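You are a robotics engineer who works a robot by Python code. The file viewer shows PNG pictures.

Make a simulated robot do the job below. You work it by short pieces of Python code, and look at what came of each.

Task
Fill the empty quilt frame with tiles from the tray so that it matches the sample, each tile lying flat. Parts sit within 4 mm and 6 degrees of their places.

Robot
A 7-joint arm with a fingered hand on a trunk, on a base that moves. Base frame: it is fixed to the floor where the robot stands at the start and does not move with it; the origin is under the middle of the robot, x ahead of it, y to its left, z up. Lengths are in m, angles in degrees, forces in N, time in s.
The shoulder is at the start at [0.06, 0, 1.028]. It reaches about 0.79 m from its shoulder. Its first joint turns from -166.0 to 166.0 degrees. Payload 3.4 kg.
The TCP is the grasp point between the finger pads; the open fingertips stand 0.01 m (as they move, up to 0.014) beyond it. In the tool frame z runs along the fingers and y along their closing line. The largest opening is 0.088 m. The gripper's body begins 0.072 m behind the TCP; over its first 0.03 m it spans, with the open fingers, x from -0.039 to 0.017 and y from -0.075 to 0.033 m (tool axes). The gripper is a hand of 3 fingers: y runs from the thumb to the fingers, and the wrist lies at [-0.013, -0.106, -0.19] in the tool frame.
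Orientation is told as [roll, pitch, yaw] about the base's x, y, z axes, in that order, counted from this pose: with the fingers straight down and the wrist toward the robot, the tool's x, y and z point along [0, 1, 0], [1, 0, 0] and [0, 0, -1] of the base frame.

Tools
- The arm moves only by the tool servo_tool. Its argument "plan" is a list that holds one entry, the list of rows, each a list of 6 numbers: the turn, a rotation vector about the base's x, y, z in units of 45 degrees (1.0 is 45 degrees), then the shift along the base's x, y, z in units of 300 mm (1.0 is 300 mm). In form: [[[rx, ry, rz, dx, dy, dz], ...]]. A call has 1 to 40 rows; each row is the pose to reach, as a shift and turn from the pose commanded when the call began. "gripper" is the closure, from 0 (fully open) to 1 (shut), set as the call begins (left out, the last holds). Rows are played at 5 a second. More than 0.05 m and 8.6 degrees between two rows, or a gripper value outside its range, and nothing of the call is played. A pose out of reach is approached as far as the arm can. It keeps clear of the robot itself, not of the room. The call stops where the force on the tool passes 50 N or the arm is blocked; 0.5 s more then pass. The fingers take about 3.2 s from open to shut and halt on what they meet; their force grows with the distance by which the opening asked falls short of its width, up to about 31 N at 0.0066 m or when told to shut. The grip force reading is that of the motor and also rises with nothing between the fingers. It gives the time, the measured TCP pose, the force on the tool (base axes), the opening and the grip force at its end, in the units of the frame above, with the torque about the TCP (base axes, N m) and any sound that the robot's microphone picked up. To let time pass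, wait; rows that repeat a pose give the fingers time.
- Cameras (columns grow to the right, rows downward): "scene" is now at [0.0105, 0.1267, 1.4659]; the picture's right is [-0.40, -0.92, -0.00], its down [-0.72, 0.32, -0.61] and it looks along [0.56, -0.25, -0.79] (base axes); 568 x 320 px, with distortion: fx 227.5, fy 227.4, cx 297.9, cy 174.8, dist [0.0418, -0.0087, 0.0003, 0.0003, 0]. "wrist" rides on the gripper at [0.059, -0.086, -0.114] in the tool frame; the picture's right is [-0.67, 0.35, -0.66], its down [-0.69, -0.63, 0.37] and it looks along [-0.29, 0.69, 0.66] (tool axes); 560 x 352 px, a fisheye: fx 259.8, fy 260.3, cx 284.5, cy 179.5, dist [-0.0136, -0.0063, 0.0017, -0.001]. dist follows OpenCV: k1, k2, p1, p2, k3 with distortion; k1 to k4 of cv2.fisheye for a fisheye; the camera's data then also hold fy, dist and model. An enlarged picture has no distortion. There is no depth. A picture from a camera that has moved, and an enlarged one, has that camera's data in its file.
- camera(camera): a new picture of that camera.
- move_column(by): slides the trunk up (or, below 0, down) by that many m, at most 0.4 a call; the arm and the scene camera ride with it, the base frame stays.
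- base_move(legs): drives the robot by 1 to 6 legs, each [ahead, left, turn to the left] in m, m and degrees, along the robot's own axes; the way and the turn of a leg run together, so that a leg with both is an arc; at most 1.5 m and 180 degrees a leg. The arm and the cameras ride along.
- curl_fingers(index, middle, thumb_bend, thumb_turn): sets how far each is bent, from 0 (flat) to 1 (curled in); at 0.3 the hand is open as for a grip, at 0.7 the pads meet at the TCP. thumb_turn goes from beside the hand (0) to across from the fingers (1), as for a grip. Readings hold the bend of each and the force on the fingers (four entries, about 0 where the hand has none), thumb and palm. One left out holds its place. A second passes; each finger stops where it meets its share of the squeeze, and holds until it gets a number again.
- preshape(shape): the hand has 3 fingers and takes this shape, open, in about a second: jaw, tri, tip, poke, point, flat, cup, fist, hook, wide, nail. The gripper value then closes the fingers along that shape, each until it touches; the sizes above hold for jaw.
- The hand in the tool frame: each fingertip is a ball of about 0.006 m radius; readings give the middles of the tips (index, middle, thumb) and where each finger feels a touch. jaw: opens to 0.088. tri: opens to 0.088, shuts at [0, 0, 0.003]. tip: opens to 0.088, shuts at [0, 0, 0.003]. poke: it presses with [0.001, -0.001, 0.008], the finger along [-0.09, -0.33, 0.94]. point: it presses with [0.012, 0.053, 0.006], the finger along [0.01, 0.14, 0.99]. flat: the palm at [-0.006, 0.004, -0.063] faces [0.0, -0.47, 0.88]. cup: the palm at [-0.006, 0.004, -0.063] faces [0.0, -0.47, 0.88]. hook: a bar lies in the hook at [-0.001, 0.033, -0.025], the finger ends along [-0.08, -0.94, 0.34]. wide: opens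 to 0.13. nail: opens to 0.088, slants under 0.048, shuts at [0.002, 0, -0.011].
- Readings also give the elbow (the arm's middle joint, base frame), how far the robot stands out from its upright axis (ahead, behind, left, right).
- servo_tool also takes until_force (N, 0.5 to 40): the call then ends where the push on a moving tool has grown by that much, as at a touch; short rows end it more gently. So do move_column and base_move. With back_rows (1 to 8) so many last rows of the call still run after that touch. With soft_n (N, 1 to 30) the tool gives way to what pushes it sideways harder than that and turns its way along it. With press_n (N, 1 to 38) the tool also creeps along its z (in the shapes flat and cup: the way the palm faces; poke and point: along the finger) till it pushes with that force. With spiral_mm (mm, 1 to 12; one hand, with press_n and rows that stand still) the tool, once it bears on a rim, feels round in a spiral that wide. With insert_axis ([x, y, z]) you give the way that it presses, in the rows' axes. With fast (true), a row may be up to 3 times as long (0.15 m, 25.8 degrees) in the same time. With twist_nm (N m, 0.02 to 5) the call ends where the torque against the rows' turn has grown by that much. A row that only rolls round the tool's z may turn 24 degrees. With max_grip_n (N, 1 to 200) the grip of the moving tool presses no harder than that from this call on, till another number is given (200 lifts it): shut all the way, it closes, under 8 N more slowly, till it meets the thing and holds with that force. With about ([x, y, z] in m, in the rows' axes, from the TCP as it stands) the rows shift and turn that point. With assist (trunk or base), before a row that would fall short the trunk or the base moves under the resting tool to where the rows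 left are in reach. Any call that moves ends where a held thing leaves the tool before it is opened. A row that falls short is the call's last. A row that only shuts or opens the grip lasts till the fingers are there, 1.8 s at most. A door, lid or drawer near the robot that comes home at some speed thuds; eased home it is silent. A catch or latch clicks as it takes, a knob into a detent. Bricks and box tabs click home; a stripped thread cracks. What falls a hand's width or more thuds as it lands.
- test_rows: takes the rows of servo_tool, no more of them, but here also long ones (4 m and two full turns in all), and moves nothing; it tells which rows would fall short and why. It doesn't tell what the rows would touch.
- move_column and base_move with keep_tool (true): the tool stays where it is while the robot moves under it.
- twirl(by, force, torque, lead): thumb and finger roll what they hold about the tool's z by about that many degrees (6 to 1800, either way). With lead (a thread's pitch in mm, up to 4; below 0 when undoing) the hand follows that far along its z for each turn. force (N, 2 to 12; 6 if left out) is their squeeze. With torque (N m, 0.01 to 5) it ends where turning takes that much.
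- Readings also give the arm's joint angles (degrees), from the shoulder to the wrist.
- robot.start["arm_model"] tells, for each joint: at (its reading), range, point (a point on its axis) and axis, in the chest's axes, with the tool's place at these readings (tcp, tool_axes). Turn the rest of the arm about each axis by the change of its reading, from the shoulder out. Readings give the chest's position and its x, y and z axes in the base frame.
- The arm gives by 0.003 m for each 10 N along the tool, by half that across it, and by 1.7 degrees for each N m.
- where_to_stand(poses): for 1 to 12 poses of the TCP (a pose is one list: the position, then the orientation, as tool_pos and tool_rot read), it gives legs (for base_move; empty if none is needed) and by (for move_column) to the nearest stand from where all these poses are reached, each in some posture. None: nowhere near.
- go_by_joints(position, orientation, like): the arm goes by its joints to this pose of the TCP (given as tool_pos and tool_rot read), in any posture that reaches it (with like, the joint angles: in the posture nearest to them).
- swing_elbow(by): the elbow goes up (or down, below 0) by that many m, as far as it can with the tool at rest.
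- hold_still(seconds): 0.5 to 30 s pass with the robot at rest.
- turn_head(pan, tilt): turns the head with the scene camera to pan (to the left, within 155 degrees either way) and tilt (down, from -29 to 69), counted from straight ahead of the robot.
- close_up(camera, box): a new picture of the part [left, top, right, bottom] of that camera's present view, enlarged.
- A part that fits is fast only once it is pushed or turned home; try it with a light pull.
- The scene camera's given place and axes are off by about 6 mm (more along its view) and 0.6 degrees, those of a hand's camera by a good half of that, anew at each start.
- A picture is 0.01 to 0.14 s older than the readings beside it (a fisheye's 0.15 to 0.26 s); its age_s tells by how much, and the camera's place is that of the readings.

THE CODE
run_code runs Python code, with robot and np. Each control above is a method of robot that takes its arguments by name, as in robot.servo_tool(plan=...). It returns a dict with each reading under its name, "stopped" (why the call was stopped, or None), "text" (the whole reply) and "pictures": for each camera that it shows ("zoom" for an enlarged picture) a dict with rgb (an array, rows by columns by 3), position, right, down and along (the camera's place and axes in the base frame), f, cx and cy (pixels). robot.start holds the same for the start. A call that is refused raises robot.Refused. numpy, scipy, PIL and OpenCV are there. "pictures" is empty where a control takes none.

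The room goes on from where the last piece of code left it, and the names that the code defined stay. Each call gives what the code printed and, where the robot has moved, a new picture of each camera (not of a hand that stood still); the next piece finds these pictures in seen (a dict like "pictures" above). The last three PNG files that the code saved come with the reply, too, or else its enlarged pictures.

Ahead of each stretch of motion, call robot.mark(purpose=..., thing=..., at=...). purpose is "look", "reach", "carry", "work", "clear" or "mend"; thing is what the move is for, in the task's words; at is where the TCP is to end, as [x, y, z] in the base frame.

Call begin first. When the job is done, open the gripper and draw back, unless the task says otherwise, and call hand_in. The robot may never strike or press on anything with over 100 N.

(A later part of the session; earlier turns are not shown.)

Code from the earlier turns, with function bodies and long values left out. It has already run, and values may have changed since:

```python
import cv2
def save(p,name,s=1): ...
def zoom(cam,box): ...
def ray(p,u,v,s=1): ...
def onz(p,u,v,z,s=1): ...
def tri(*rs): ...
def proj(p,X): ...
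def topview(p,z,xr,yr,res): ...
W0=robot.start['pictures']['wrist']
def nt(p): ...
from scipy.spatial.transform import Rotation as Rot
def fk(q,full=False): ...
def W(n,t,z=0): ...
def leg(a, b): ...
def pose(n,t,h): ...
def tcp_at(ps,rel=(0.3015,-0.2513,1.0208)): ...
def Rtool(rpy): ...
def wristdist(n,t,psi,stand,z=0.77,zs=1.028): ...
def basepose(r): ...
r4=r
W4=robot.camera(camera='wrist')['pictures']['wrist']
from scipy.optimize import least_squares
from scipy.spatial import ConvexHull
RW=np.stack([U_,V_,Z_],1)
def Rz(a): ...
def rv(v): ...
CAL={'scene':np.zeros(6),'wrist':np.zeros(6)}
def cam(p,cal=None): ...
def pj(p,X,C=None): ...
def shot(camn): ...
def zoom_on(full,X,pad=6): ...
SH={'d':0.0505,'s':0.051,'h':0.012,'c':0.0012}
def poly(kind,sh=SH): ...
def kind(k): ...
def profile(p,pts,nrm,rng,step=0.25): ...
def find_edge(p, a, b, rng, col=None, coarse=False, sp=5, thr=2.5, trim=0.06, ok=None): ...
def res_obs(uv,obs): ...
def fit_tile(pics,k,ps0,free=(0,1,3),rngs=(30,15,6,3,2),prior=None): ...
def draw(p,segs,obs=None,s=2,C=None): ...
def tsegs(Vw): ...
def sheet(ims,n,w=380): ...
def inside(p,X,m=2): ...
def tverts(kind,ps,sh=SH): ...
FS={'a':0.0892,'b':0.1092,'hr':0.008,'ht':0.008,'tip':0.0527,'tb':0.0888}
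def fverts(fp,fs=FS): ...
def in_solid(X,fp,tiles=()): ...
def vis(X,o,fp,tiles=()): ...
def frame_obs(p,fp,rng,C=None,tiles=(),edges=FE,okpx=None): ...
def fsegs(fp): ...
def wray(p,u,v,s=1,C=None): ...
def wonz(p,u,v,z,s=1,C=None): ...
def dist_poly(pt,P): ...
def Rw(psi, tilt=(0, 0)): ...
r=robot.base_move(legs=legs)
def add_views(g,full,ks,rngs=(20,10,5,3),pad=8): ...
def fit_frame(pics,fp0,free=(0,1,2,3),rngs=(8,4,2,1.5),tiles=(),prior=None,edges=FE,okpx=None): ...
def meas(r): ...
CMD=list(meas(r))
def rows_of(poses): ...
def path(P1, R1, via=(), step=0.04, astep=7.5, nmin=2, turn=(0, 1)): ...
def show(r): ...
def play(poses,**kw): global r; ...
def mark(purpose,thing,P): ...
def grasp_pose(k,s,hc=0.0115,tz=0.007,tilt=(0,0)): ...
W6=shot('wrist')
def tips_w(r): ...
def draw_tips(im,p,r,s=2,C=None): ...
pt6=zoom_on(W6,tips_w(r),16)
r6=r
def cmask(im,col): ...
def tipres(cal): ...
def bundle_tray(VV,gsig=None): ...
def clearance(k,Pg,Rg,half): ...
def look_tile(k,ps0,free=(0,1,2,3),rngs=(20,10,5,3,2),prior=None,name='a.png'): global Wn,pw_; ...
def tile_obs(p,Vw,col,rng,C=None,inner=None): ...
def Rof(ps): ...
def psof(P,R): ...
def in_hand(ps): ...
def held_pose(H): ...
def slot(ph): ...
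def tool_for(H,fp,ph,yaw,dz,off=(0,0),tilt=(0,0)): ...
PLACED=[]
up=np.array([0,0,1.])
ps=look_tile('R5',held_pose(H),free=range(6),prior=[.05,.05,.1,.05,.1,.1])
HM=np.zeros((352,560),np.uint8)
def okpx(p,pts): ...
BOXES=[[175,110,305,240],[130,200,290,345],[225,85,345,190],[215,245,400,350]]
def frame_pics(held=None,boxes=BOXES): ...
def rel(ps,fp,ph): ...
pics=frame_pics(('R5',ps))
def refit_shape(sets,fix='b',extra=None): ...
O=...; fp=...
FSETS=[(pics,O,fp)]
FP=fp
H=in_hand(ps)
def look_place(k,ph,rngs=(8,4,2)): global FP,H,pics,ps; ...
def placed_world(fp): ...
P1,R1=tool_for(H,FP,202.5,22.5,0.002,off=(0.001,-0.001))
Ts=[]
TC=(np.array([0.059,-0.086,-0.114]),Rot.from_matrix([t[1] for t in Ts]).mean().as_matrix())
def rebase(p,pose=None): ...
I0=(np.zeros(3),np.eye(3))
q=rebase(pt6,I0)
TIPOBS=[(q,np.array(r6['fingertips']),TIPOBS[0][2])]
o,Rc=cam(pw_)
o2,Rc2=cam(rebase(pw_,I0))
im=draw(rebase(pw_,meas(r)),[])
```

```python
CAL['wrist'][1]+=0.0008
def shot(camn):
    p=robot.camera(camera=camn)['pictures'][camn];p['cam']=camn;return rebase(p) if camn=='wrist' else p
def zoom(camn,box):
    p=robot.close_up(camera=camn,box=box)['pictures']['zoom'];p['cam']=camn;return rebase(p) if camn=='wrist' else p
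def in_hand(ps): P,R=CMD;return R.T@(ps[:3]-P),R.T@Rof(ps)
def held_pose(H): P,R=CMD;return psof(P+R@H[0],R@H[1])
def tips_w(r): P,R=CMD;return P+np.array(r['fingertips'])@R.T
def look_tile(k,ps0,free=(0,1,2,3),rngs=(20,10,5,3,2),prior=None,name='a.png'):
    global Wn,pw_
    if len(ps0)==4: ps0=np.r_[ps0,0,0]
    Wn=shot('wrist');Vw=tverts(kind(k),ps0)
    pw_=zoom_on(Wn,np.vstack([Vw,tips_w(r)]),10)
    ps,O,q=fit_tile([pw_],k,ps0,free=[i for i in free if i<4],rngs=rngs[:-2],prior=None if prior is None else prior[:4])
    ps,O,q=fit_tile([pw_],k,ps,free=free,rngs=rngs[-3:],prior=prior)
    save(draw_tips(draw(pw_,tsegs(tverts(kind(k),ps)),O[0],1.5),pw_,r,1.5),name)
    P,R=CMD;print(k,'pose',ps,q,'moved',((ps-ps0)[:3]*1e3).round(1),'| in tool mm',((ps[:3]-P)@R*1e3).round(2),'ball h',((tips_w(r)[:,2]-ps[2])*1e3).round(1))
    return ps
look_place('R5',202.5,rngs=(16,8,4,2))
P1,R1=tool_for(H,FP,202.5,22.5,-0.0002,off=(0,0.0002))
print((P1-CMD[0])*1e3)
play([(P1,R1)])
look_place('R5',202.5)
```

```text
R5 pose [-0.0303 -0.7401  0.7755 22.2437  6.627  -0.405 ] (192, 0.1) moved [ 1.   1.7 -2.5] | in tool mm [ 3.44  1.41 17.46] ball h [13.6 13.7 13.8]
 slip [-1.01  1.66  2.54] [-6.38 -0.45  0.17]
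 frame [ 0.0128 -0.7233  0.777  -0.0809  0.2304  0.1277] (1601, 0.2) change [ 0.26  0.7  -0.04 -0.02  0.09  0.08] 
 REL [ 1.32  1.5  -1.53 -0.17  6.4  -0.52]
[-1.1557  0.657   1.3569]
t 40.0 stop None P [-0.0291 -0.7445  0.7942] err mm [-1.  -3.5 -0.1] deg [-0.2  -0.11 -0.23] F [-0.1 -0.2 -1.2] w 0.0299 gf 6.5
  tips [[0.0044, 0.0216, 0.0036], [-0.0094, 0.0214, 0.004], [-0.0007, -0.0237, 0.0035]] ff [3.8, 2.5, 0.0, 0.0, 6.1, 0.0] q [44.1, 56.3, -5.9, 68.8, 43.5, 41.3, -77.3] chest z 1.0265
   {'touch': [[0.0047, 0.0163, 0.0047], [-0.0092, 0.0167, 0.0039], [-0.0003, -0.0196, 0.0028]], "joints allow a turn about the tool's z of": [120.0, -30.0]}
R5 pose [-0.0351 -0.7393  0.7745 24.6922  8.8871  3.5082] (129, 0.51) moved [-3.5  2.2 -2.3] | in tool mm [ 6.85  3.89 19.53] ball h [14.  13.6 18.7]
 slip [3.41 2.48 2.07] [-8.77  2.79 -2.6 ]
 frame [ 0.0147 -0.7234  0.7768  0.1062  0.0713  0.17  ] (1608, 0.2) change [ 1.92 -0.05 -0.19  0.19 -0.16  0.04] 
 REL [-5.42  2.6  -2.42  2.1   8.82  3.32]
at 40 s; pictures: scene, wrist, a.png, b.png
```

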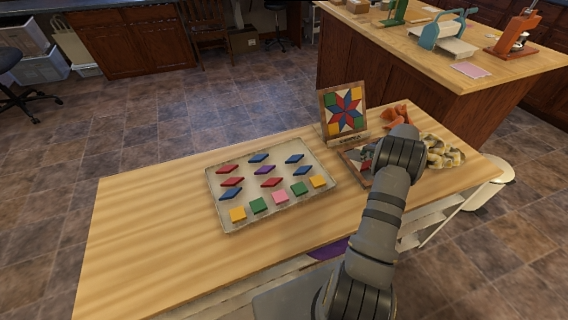

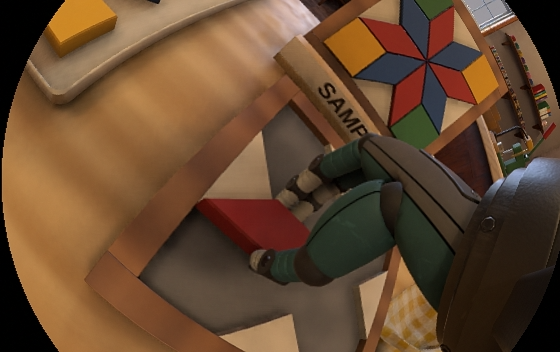

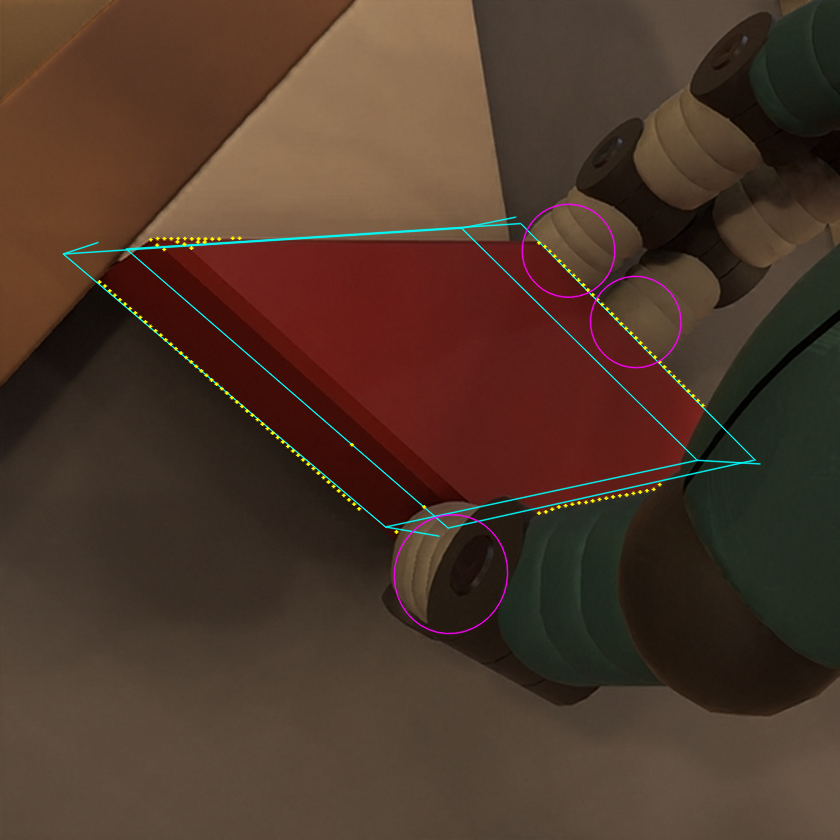

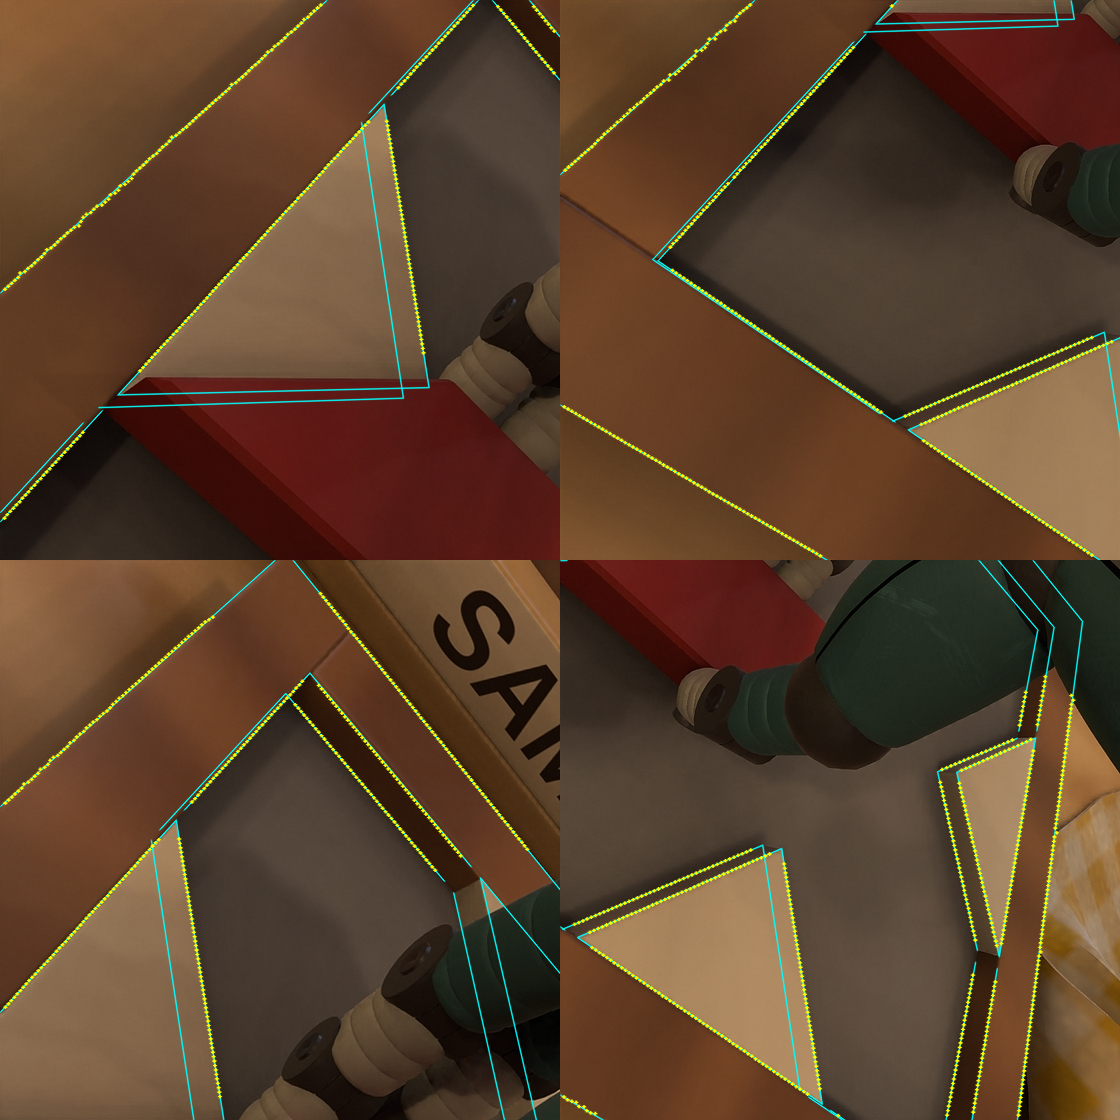

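```python
TM=np.zeros((352,560),np.uint8)
cv2.fillPoly(TM,[np.array([(340,180),(360,130),(385,130),(450,166),(500,156),(560,150),(560,352),(432,352),(437,300),(400,243),(367,266),(330,288),(300,292),(275,297),(241,283),(241,262),(250,245),(299,242),(307,222),(322,200)])],1)
def okthumb(p):
    def ok(pts):
        x=(pts[:,0]-p['cx'])/p['f'];y=(pts[:,1]-p['cy'])/p['f']
        q=dict(W4,position=np.zeros(3),right=[1,0,0],down=[0,1,0],along=[0,0,1]);uv=proj(q,np.stack([x,y,x*0+1],1)).round().astype(int)
        return TM[uv[:,1].clip(0,351),uv[:,0].clip(0,559)]==0
    return ok
def score(p,k,ps):
    Vw=tverts(kind(k),ps);O=tile_obs(p,Vw,k[0],2);e=res_obs(pj(p,Vw),O);return int((abs(e)<0.5).sum())
def look_tile(k,ps0,free=(0,1,2,3),prior=None,name='a.png',need=170):
    global Wn,pw_
    if len(ps0)==4: ps0=np.r_[ps0,0,0]
    Wn=shot('wrist');Vw=tverts(kind(k),ps0)
    pw_=zoom_on(Wn,np.vstack([Vw,tips_w(r)]),10);pw_['ok']=okthumb(pw_);cands=[]
    for stages in ([],[((0,1),(24,12)),((0,1,3),(12,6))],[((0,1),(24,12)),((0,1,2,3),(16,10,6))],[((0,1),(24,12)),((0,1,2,3),(16,10)),(free,(10,6))]):
        a=ps0
        for fr,rg in stages: a=fit_tile([pw_],k,a,free=fr,rngs=rg,prior=[0.3]*len(fr))[0]
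        a,O,q=fit_tile([pw_],k,a,free=free,rngs=(3,3,2),prior=prior);cands.append((score(pw_,k,a),a,O,q))
    sc,ps,O,q=max(cands,key=lambda c:c[0])
    save(draw_tips(draw(pw_,tsegs(tverts(kind(k),ps)),O[0],1.5),pw_,r,1.5),name)
    P,R=CMD;print(k,'pose',ps,q,[c[0] for c in cands],'moved',((ps-ps0)[:3]*1e3).round(1),'| in tool mm',((ps[:3]-P)@R*1e3).round(2),'ball h',((tips_w(r)[:,2]-ps[2])*1e3).round(1))
    assert sc>=need,'poor tile fit'
    return ps
H=(np.array([2.75,-0.89,15.0])*1e-3,Rw(0).T@Rof([0,0,0,22.0,0,1.0]))
look_place('R5',202.5)
```

```text
R5 pose [-0.0307 -0.7435  0.7796 22.7708 -6.1676  0.097 ] (234, 0.07) [231, 231, 231, 232] moved [ 0.2 -0.   0. ] | in tool mm [ 2.59 -0.94 14.96] ball h [ 9.   8.6 13.7]
 slip [-0.16 -0.05 -0.04] [ 0.27 -1.    0.25]
 frame [ 0.0147 -0.7234  0.7768  0.1076  0.0713  0.171 ] (1619, 0.2) change [-0.  0.  0.  0.  0.  0.] 
 REL [-1.08 -1.66  2.62  0.15 -6.24 -0.06]
at 40 s; pictures: a.png, b.png
```

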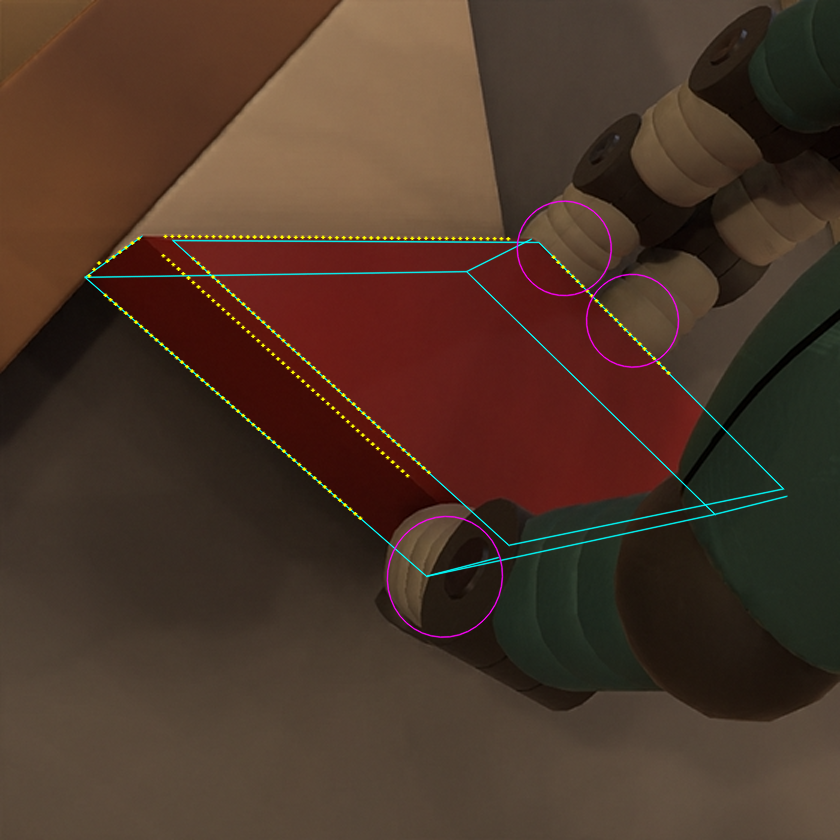

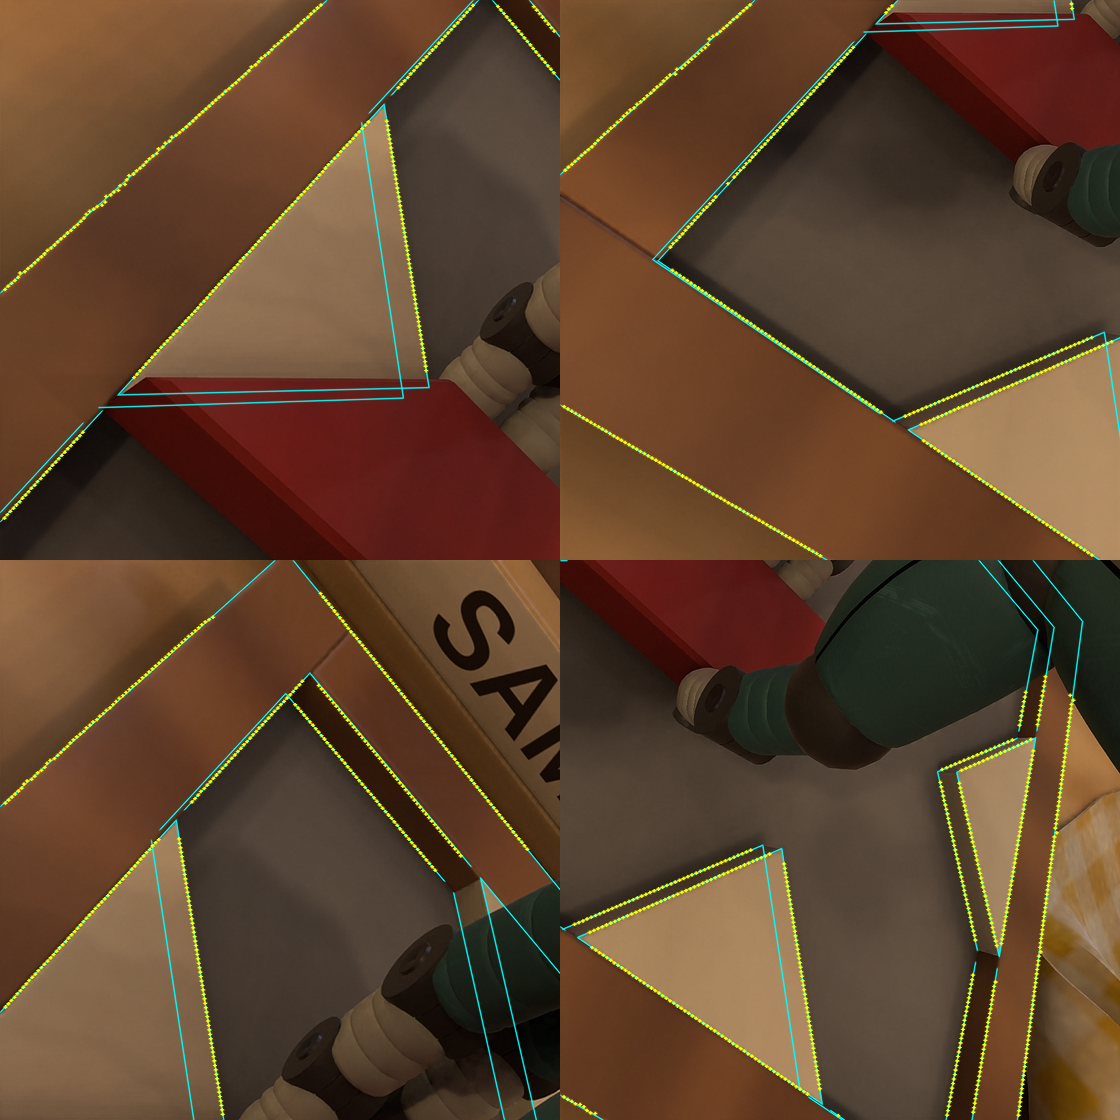

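```python
FPa=FP.copy();FPa[0]=0.0134;FPa[3]=-0.03
P1,R1=tool_for(H,FPa,202.5,22.5,0.0005,off=(0,0))
mark('mend','red diamond tile',P1)
play(path(P1,R1,astep=3.5))
look_place('R5',202.5)
```

```text
t 40.7 stop None P [-0.0285 -0.7423  0.792 ] err mm [-0.2 -1.5 -0.4] deg [-0.54 -0.18  0.08] F [ 1.5  0.2 -0.5] w 0.0302 gf 6.3
  tips [[0.0044, 0.0216, 0.0036], [-0.0094, 0.0214, 0.004], [-0.0007, -0.0237, 0.0035]] ff [3.5, 2.6, 0.1, 0.0, 6.2, 0.0] q [49.8, 54.6, 0.6, 74.0, 49.5, 36.8, -87.4] chest z 1.0265
   {'touch': [[0.0043, 0.0168, 0.0033], [-0.0095, 0.0166, 0.0045], [-0.0006, -0.019, 0.0034]], "joints allow a turn about the tool's z of": [130.0, -40.0]}
R5 pose [-0.0309 -0.7417  0.7774 22.8489  0.0618  0.4776] (231, 0.07) [229, 229, 229, 229] moved [ 0.  0. -0.] | in tool mm [ 2.54 -0.9  15.01] ball h [11.5 11.1 11.4]
 slip [-0.04  0.04  0.05] [ 0.    0.31 -0.38]
 frame [ 0.0147 -0.7229  0.7764 -0.1401  1.5585  0.3119] (1245, 0.17) change [ 0.01  0.5  -0.44 -0.25  1.49  0.14] 
 REL [-1.21 -0.52  1.26  0.48 -1.5   0.16]
at 41 s; pictures: scene, wrist, a.png, b.png
```

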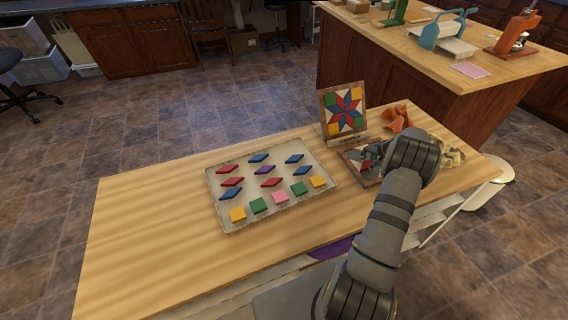

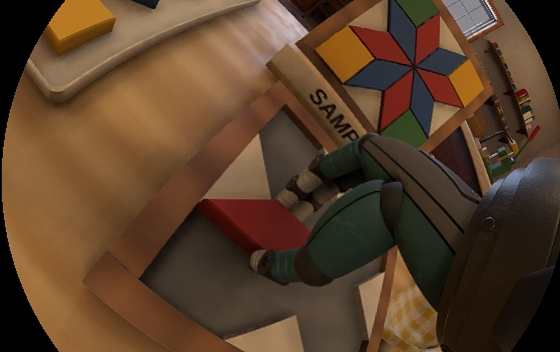

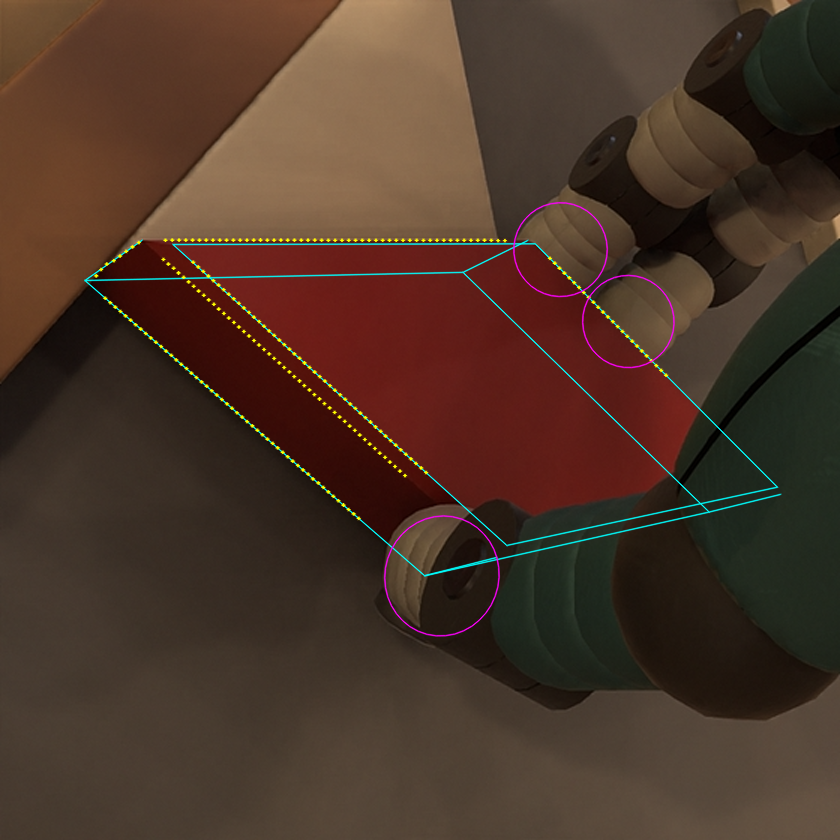

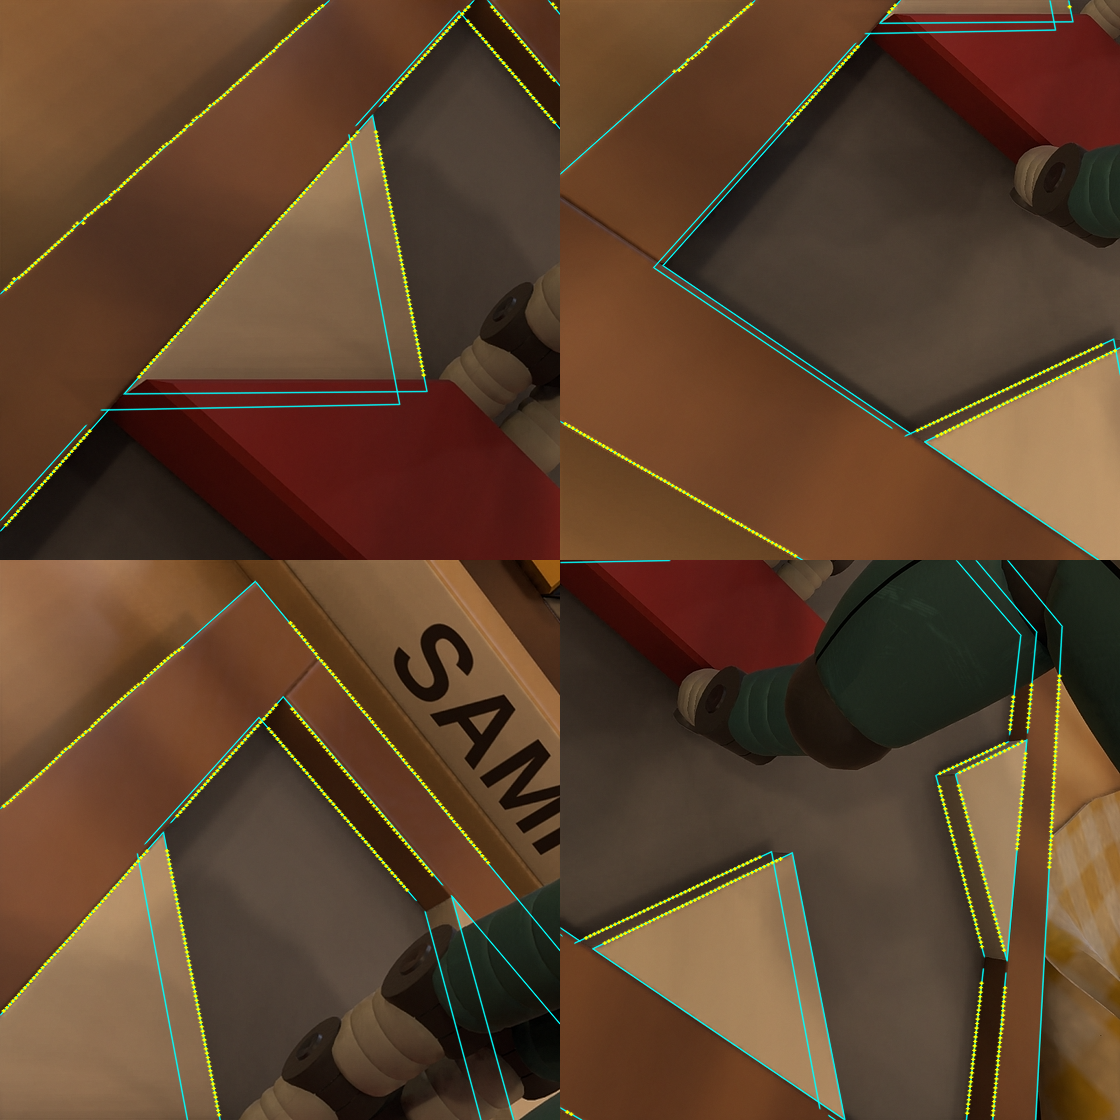

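```python
def in_solid(X,fp,tiles=()):
    L=(X-np.array(fp[:3]))@Rof(fp);m=np.maximum(abs(L[...,0]),abs(L[...,1]));mn=np.minimum(abs(L[...,0]),abs(L[...,1]))
    s=((m>FS['a'])&(m<FS['b'])&(L[...,2]<FS['hr']))|((m-mn>FS['tip'])&(m<=FS['a'])&(L[...,2]<FS['ht']))
    for k,ps in tiles:
        L=(X-np.array(ps[:3]))@Rof(ps);P,ri=poly(kind(k));zz=(L[...,2]>-0.001)&(L[...,2]<SH['h']+0.0005)
        if kind(k)=='d': s|=zz&(abs(L[...,0])/P[0,0]+abs(L[...,1])/P[1,1]<1.03)
        else: s|=zz&(np.maximum(abs(L[...,0]),abs(L[...,1]))<ri*1.02)
    return s
rr=robot.camera(camera='wrist');print(rr['text'],rr.keys(),rr['pictures']['wrist']['age_s'])
look_place('R5',202.5)
```

```text
taken dict_keys(['stopped', 'text', 'taken', 'pictures']) 0.188
R5 pose [-0.0309 -0.7417  0.7774 22.7679  0.0229  0.3552] (231, 0.08) [228, 228, 228, 228] moved [ 0.1 -0.   0. ] | in tool mm [ 2.49 -0.94 14.99] ball h [11.5 11.1 11.3]
 slip [-0.06 -0.04 -0.02] [ 0.04 -0.12  0.08]
 frame [ 0.0147 -0.7229  0.7764 -0.163   1.5675  0.2989] (1610, 0.19) change [ 0.   -0.05  0.01 -0.02  0.01 -0.01] 
 REL [-1.15 -0.53  1.28  0.43 -1.54  0.05]
at 41 s; pictures: a.png, b.png
```

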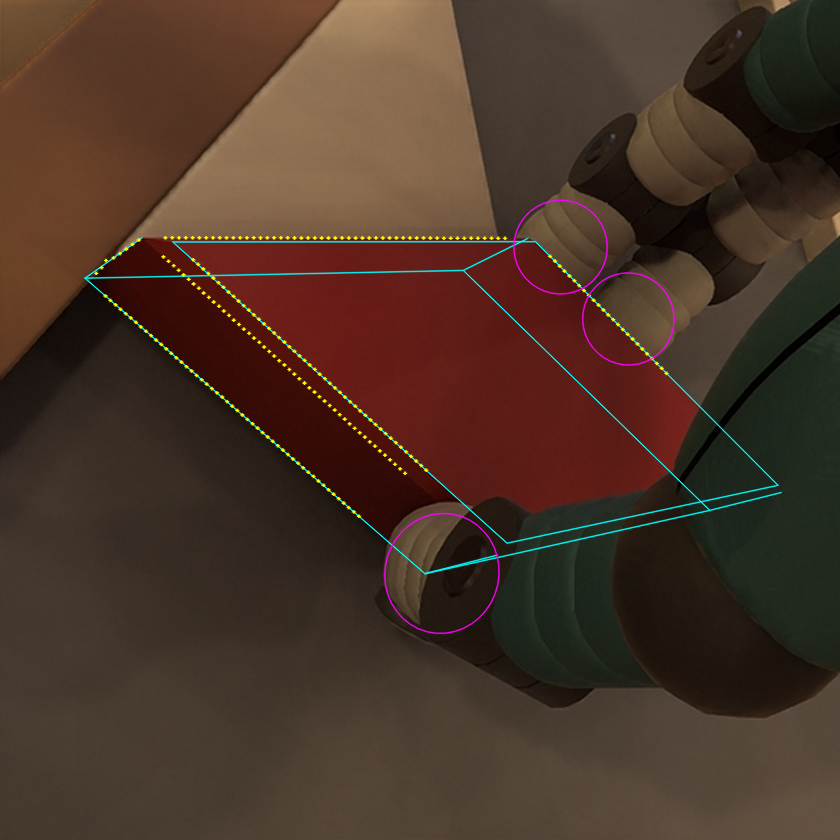

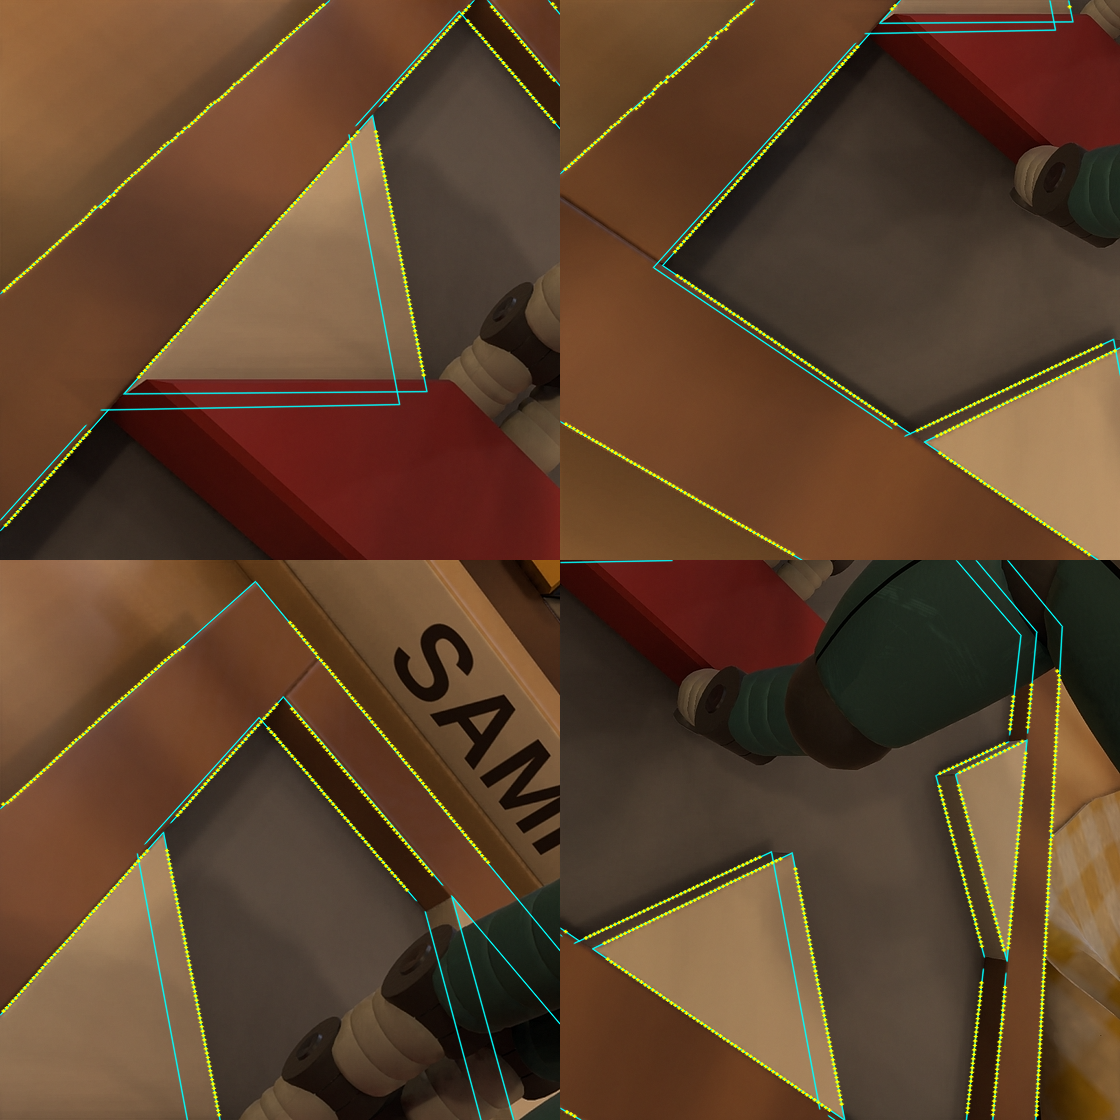

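```python
def tail(pp):
    # gentle ease-out: most of the last step first, then the remainder
    (Pa,Ra),(Pb,Rb)=(pp[-2] if len(pp)>1 else tuple(CMD)),pp[-1];w=Rot.from_matrix(Rb@Ra.T).as_rotvec(degrees=True)
    f=max(0.8,1-0.0002/max(np.linalg.norm(Pb-Pa),1e-9),1-0.1/max(np.linalg.norm(w),1e-9))
    return pp[:-1]+[(Pa+f*(Pb-Pa),rv(w*f)@Ra),(Pb,Rb)]
P1=CMD[0]+[0.0009,0.0003,-0.0007]
mark('carry','red diamond tile',P1)
play(tail([(P1,CMD[1])]))
FP[4]=0.3
look_place('R5',202.5)
```

```text
t 41.5 stop None P [-0.0278 -0.7423  0.7923] err mm [-0.3 -1.8  0.6] deg [-0.54 -0.08  0.08] F [ 0.2 -1.1  0.1] w 0.0302 gf 5.7
  tips [[0.0044, 0.0216, 0.0036], [-0.0094, 0.0214, 0.004], [-0.0002, -0.0239, 0.0019]] ff [3.4, 2.4, 0.1, 0.0, 6.2, 0.0] q [49.8, 54.9, 0.5, 73.6, 49.4, 37.0, -87.3] chest z 1.0265
   {'touch': [[0.0038, 0.0166, 0.0039], [-0.0084, 0.0169, 0.0041], [-0.0006, -0.0192, 0.0031]], "joints allow a turn about the tool's z of": [130.0, -40.0]}
R5 pose [-0.0298 -0.7415  0.7768 23.176   0.0137  0.1978] (229, 0.08) [226, 226, 226, 226] moved [ 0.1 -0.1  0. ] | in tool mm [ 2.37 -1.05 14.94] ball h [11.5 11.  12.9]
 slip [-0.12 -0.11 -0.05] [ 0.01 -0.15 -0.41]
 frame [ 0.0155 -0.7234  0.7759 -0.178   0.5822  0.1042] (1606, 0.19) change [ 0.8  -0.44 -0.48 -0.01  0.28 -0.19] 
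 REL [-0.92  0.07  0.93  0.85 -0.57  0.09]
at 42 s; pictures: scene, wrist, a.png, b.png
```

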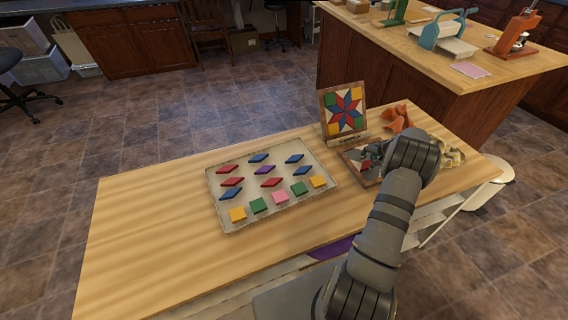

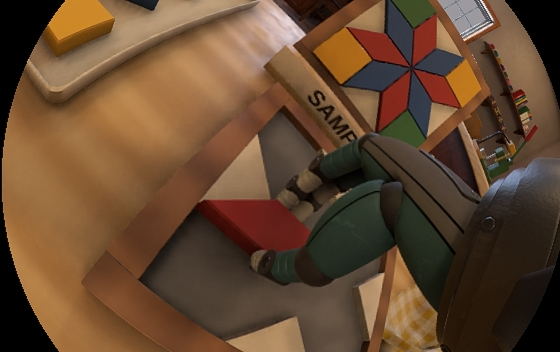

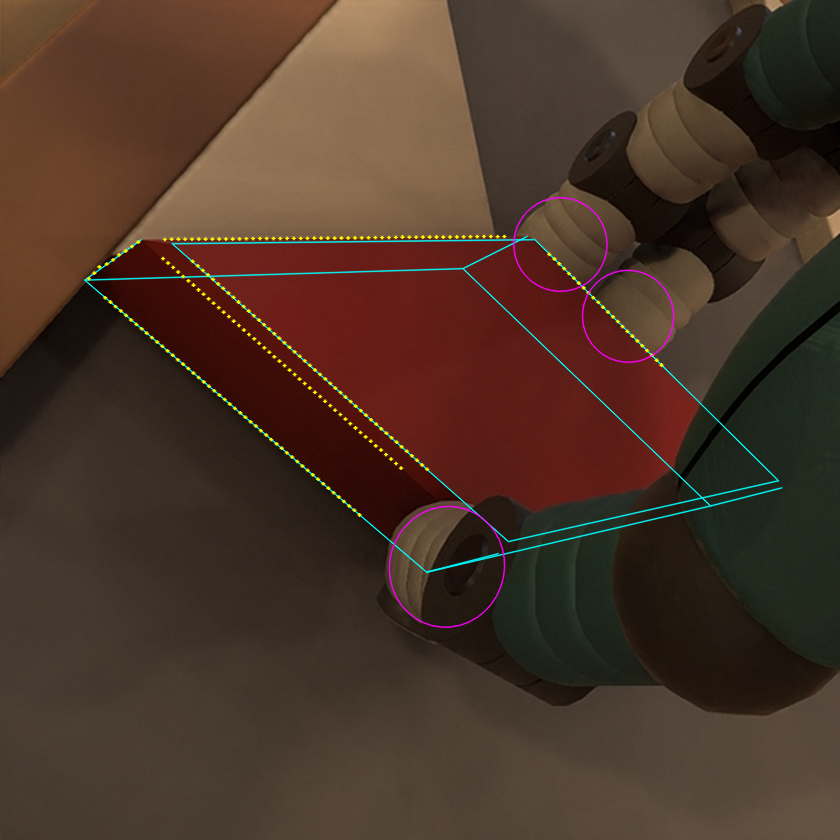

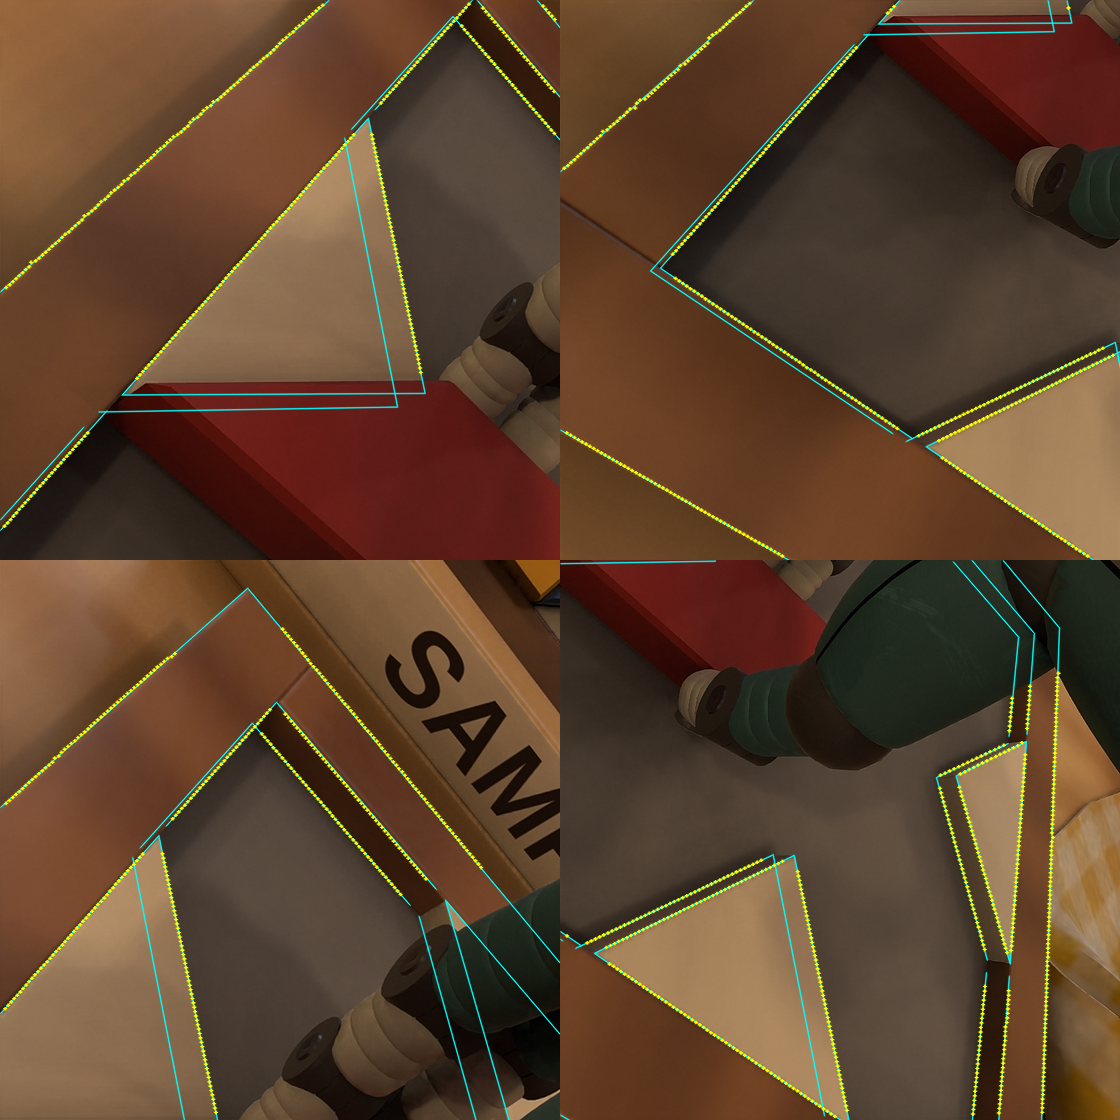

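```python
P1,R1=tool_for(H,FP,202.5,22.5,0.0001,off=(-0.0002,0))
print((P1-CMD[0])*1e3)
play(tail([(P1,R1)]))
look_place('R5',202.5)
```

```text
[ 0.7075 -0.2443 -0.8192]
t 42.1 stop None P [-0.0285 -0.7438  0.7915] err mm [-1.8 -3.   0.6] deg [-0.41 -0.18  0.03] F [-0.6 -0.1  2.3] w 0.0302 gf 5.5
  tips [[0.0044, 0.0216, 0.0036], [-0.0094, 0.0214, 0.004], [-0.0002, -0.0239, 0.0019]] ff [3.7, 2.7, 0.1, 0.0, 6.2, 0.1] q [50.3, 54.6, 1.2, 74.6, 50.3, 35.6, -87.9] chest z 1.0265
   {'touch': [[0.0043, 0.0168, 0.0041], [-0.0087, 0.0172, 0.0037], [-0.0002, -0.0186, 0.0029]], "joints allow a turn about the tool's z of": [130.0, -40.0]}
R5 pose [-0.0292 -0.7415  0.7761 22.3618  0.7446  0.1197] (229, 0.1) [226, 226, 226, 226] moved [-0.1  0.1  0.1] | in tool mm [ 2.44 -0.97 14.81] ball h [11.6 11.2 12.5]
 slip [ 0.07  0.08 -0.13] [-0.16  0.02 -0.04]
 frame [ 0.0156 -0.7235  0.7755 -0.3528  0.6861  0.171 ] (1607, 0.19) change [ 0.13 -0.08 -0.47 -0.17  0.1   0.07] 
 REL [-0.35  0.03  0.68  0.22  0.06 -0.05]
at 42 s; pictures: scene, wrist, a.png, b.png
```

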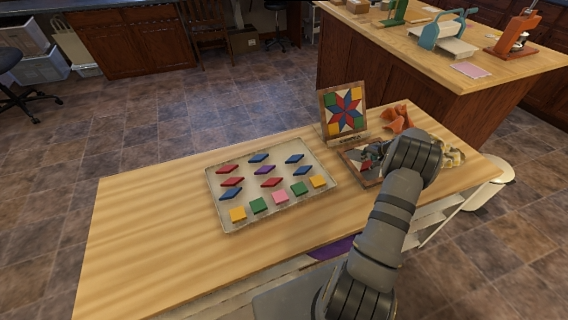

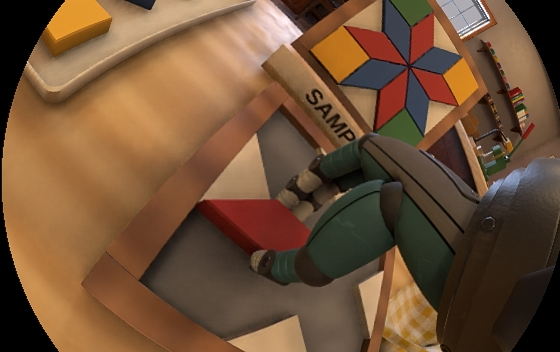

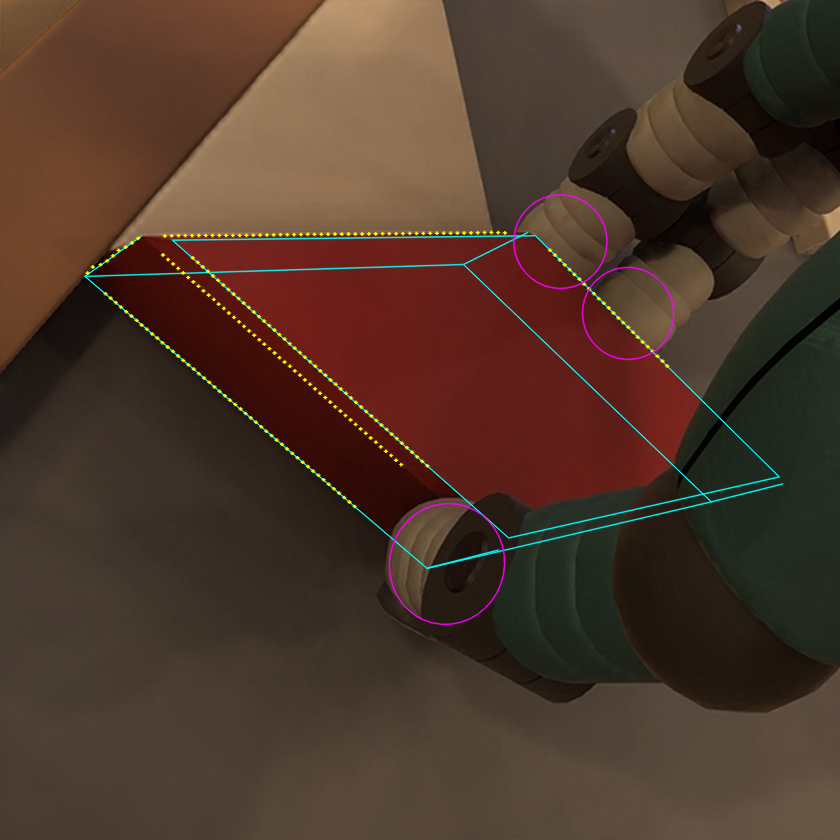

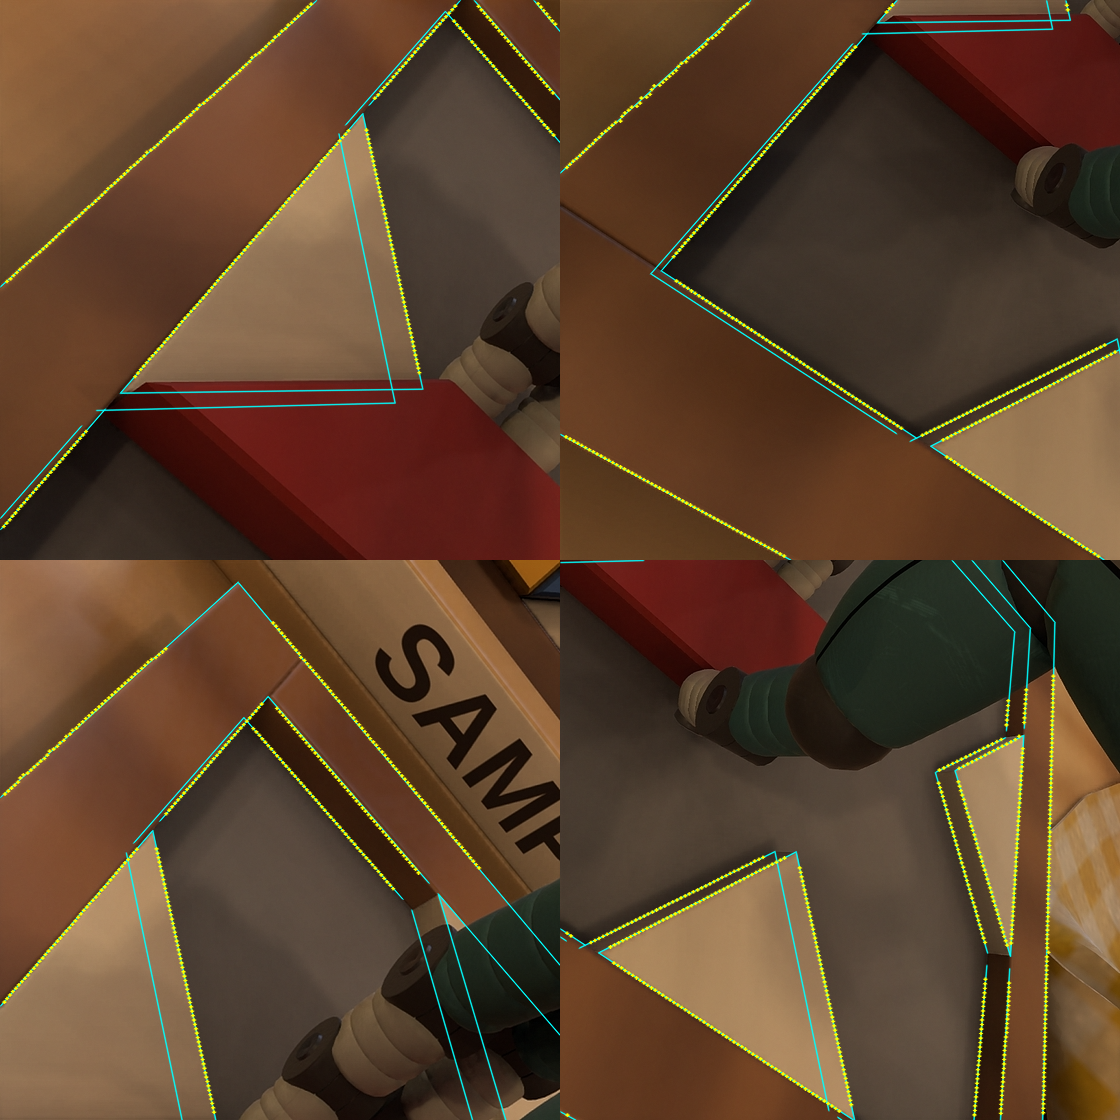

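```python
FPS=np.r_[FP[:4],0,0]
def nominal(ph): return np.r_[slot(ph),(ph if ph%45 else 0),0,0]
def to_world(fp,q): return psof(fp[:3]+Rof(fp)@q[:3],Rof(fp)@Rof(q))
def top_obs(p,k,psw,fp,others,rng,C):
    # visible edges of a tile lying in the frame
    Vw=tverts(kind(k),psw);uv=pj(p,Vw,C);obs=[];hv=ConvexHull(uv).vertices;he=list(zip(hv,np.roll(hv,-1)));dep=(Vw-C[0])@C[1][:,2]
    if dep.min()<0.02: return obs
    for i,j in he:
        def ok(t,pts):
            t=t/dep[j]/((1-t)/dep[i]+t/dep[j]);return vis(Vw[i]+t[:,None]*(Vw[j]-Vw[i]),C[0],fp,others)&okpx(p,pts)
        q=find_edge(p,uv[i],uv[j],rng,k[0],ok=ok,sp=3)
        if len(q): obs.append((i,j,q))
    return obs
def fit_placed(pics,fp,items,rngs=(6,3,2),free=(0,1,3)):
    out=[];Cs=[cam(p) for p in pics];free=list(free);sc=np.array([1e-3,1e-3,1e-3,1,1,1])[free];allO=[[] for p in pics]
    for n,(k,ph,q) in enumerate(items):
        q=q.copy();q0=q.copy();others=[(k2,to_world(fp,q2)) for m,(k2,_,q2) in enumerate(items) if m!=n]
        for rng in rngs:
            O=[top_obs(p,k,to_world(fp,q),fp,others,rng,C) for p,C in zip(pics,Cs)]
            def f(x):
                a=q.copy();a[free]+=x*sc;Vw=tverts(kind(k),to_world(fp,a))
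                return np.concatenate([res_obs(pj(p,Vw,C),o) for p,o,C in zip(pics,O,Cs)]+[(a-q0)[free]/sc*0.1])
            s=least_squares(f,np.zeros(len(free)),loss='cauchy',f_scale=max(0.4,rng/4));q[free]+=s.x*sc
        print('  ',k,ph,((q-nominal(ph))*[1e3,1e3,1e3,1,1,1]).round(2)[free],len(s.fun)-len(free),np.median(abs(s.fun)).round(2),sorted({(int(i),int(j)) for o in O for i,j,e in o if len(e)>3}))
        out.append((k,ph,q))
        for a,o in zip(allO,O): a+=o
    return out,allO
def scene_check(items,name='c.png'):
    global FPS,Sn,sp_
    Sn=shot('scene');X=fverts(FPS);sp_=zoom_on(Sn,X[[i+16*q for q in range(4) for i in (2,5)]],3)
    tl=[(k,to_world(FPS,q)) for k,_,q in items]
    fp,O,q=fit_frame([sp_],FPS,free=(0,1,3),rngs=(10,5,3),tiles=tl,edges=[(0,1),(10,11),(11,12),(10,12)])
    fp,O,q=fit_frame([sp_],fp,free=(0,1,2,3),rngs=(2,1.5),tiles=[(k,to_world(fp,q)) for k,_,q in items]);print('scene frame',fp,q,sp_['f']);FPS=fp
    out,OO=fit_placed([sp_],fp,items)
    segs=[]
    for k,_,q in out: Vw=tverts(kind(k),to_world(fp,q));segs+=[(Vw[8+i],Vw[8+(i+1)%4]) for i in range(4)]
    save(np.vstack([draw(sp_,[]),draw(sp_,segs,O[0]+OO[0])]),name);return out
out=scene_check([('R5',202.5,nominal(202.5))])
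pw8,ps8,FP8=pw_,ps.copy(),FP.copy()
```

```text
scene frame [ 0.0118 -0.7243  0.7787 -0.078   0.      0.    ] (469, 0.18) 1581.3
   R5 202.5 [-0.58  0.4  -0.11] 74 0.09 [(1, 0), (4, 7), (6, 5), (11, 10)]
at 42 s; pictures: c.png
```

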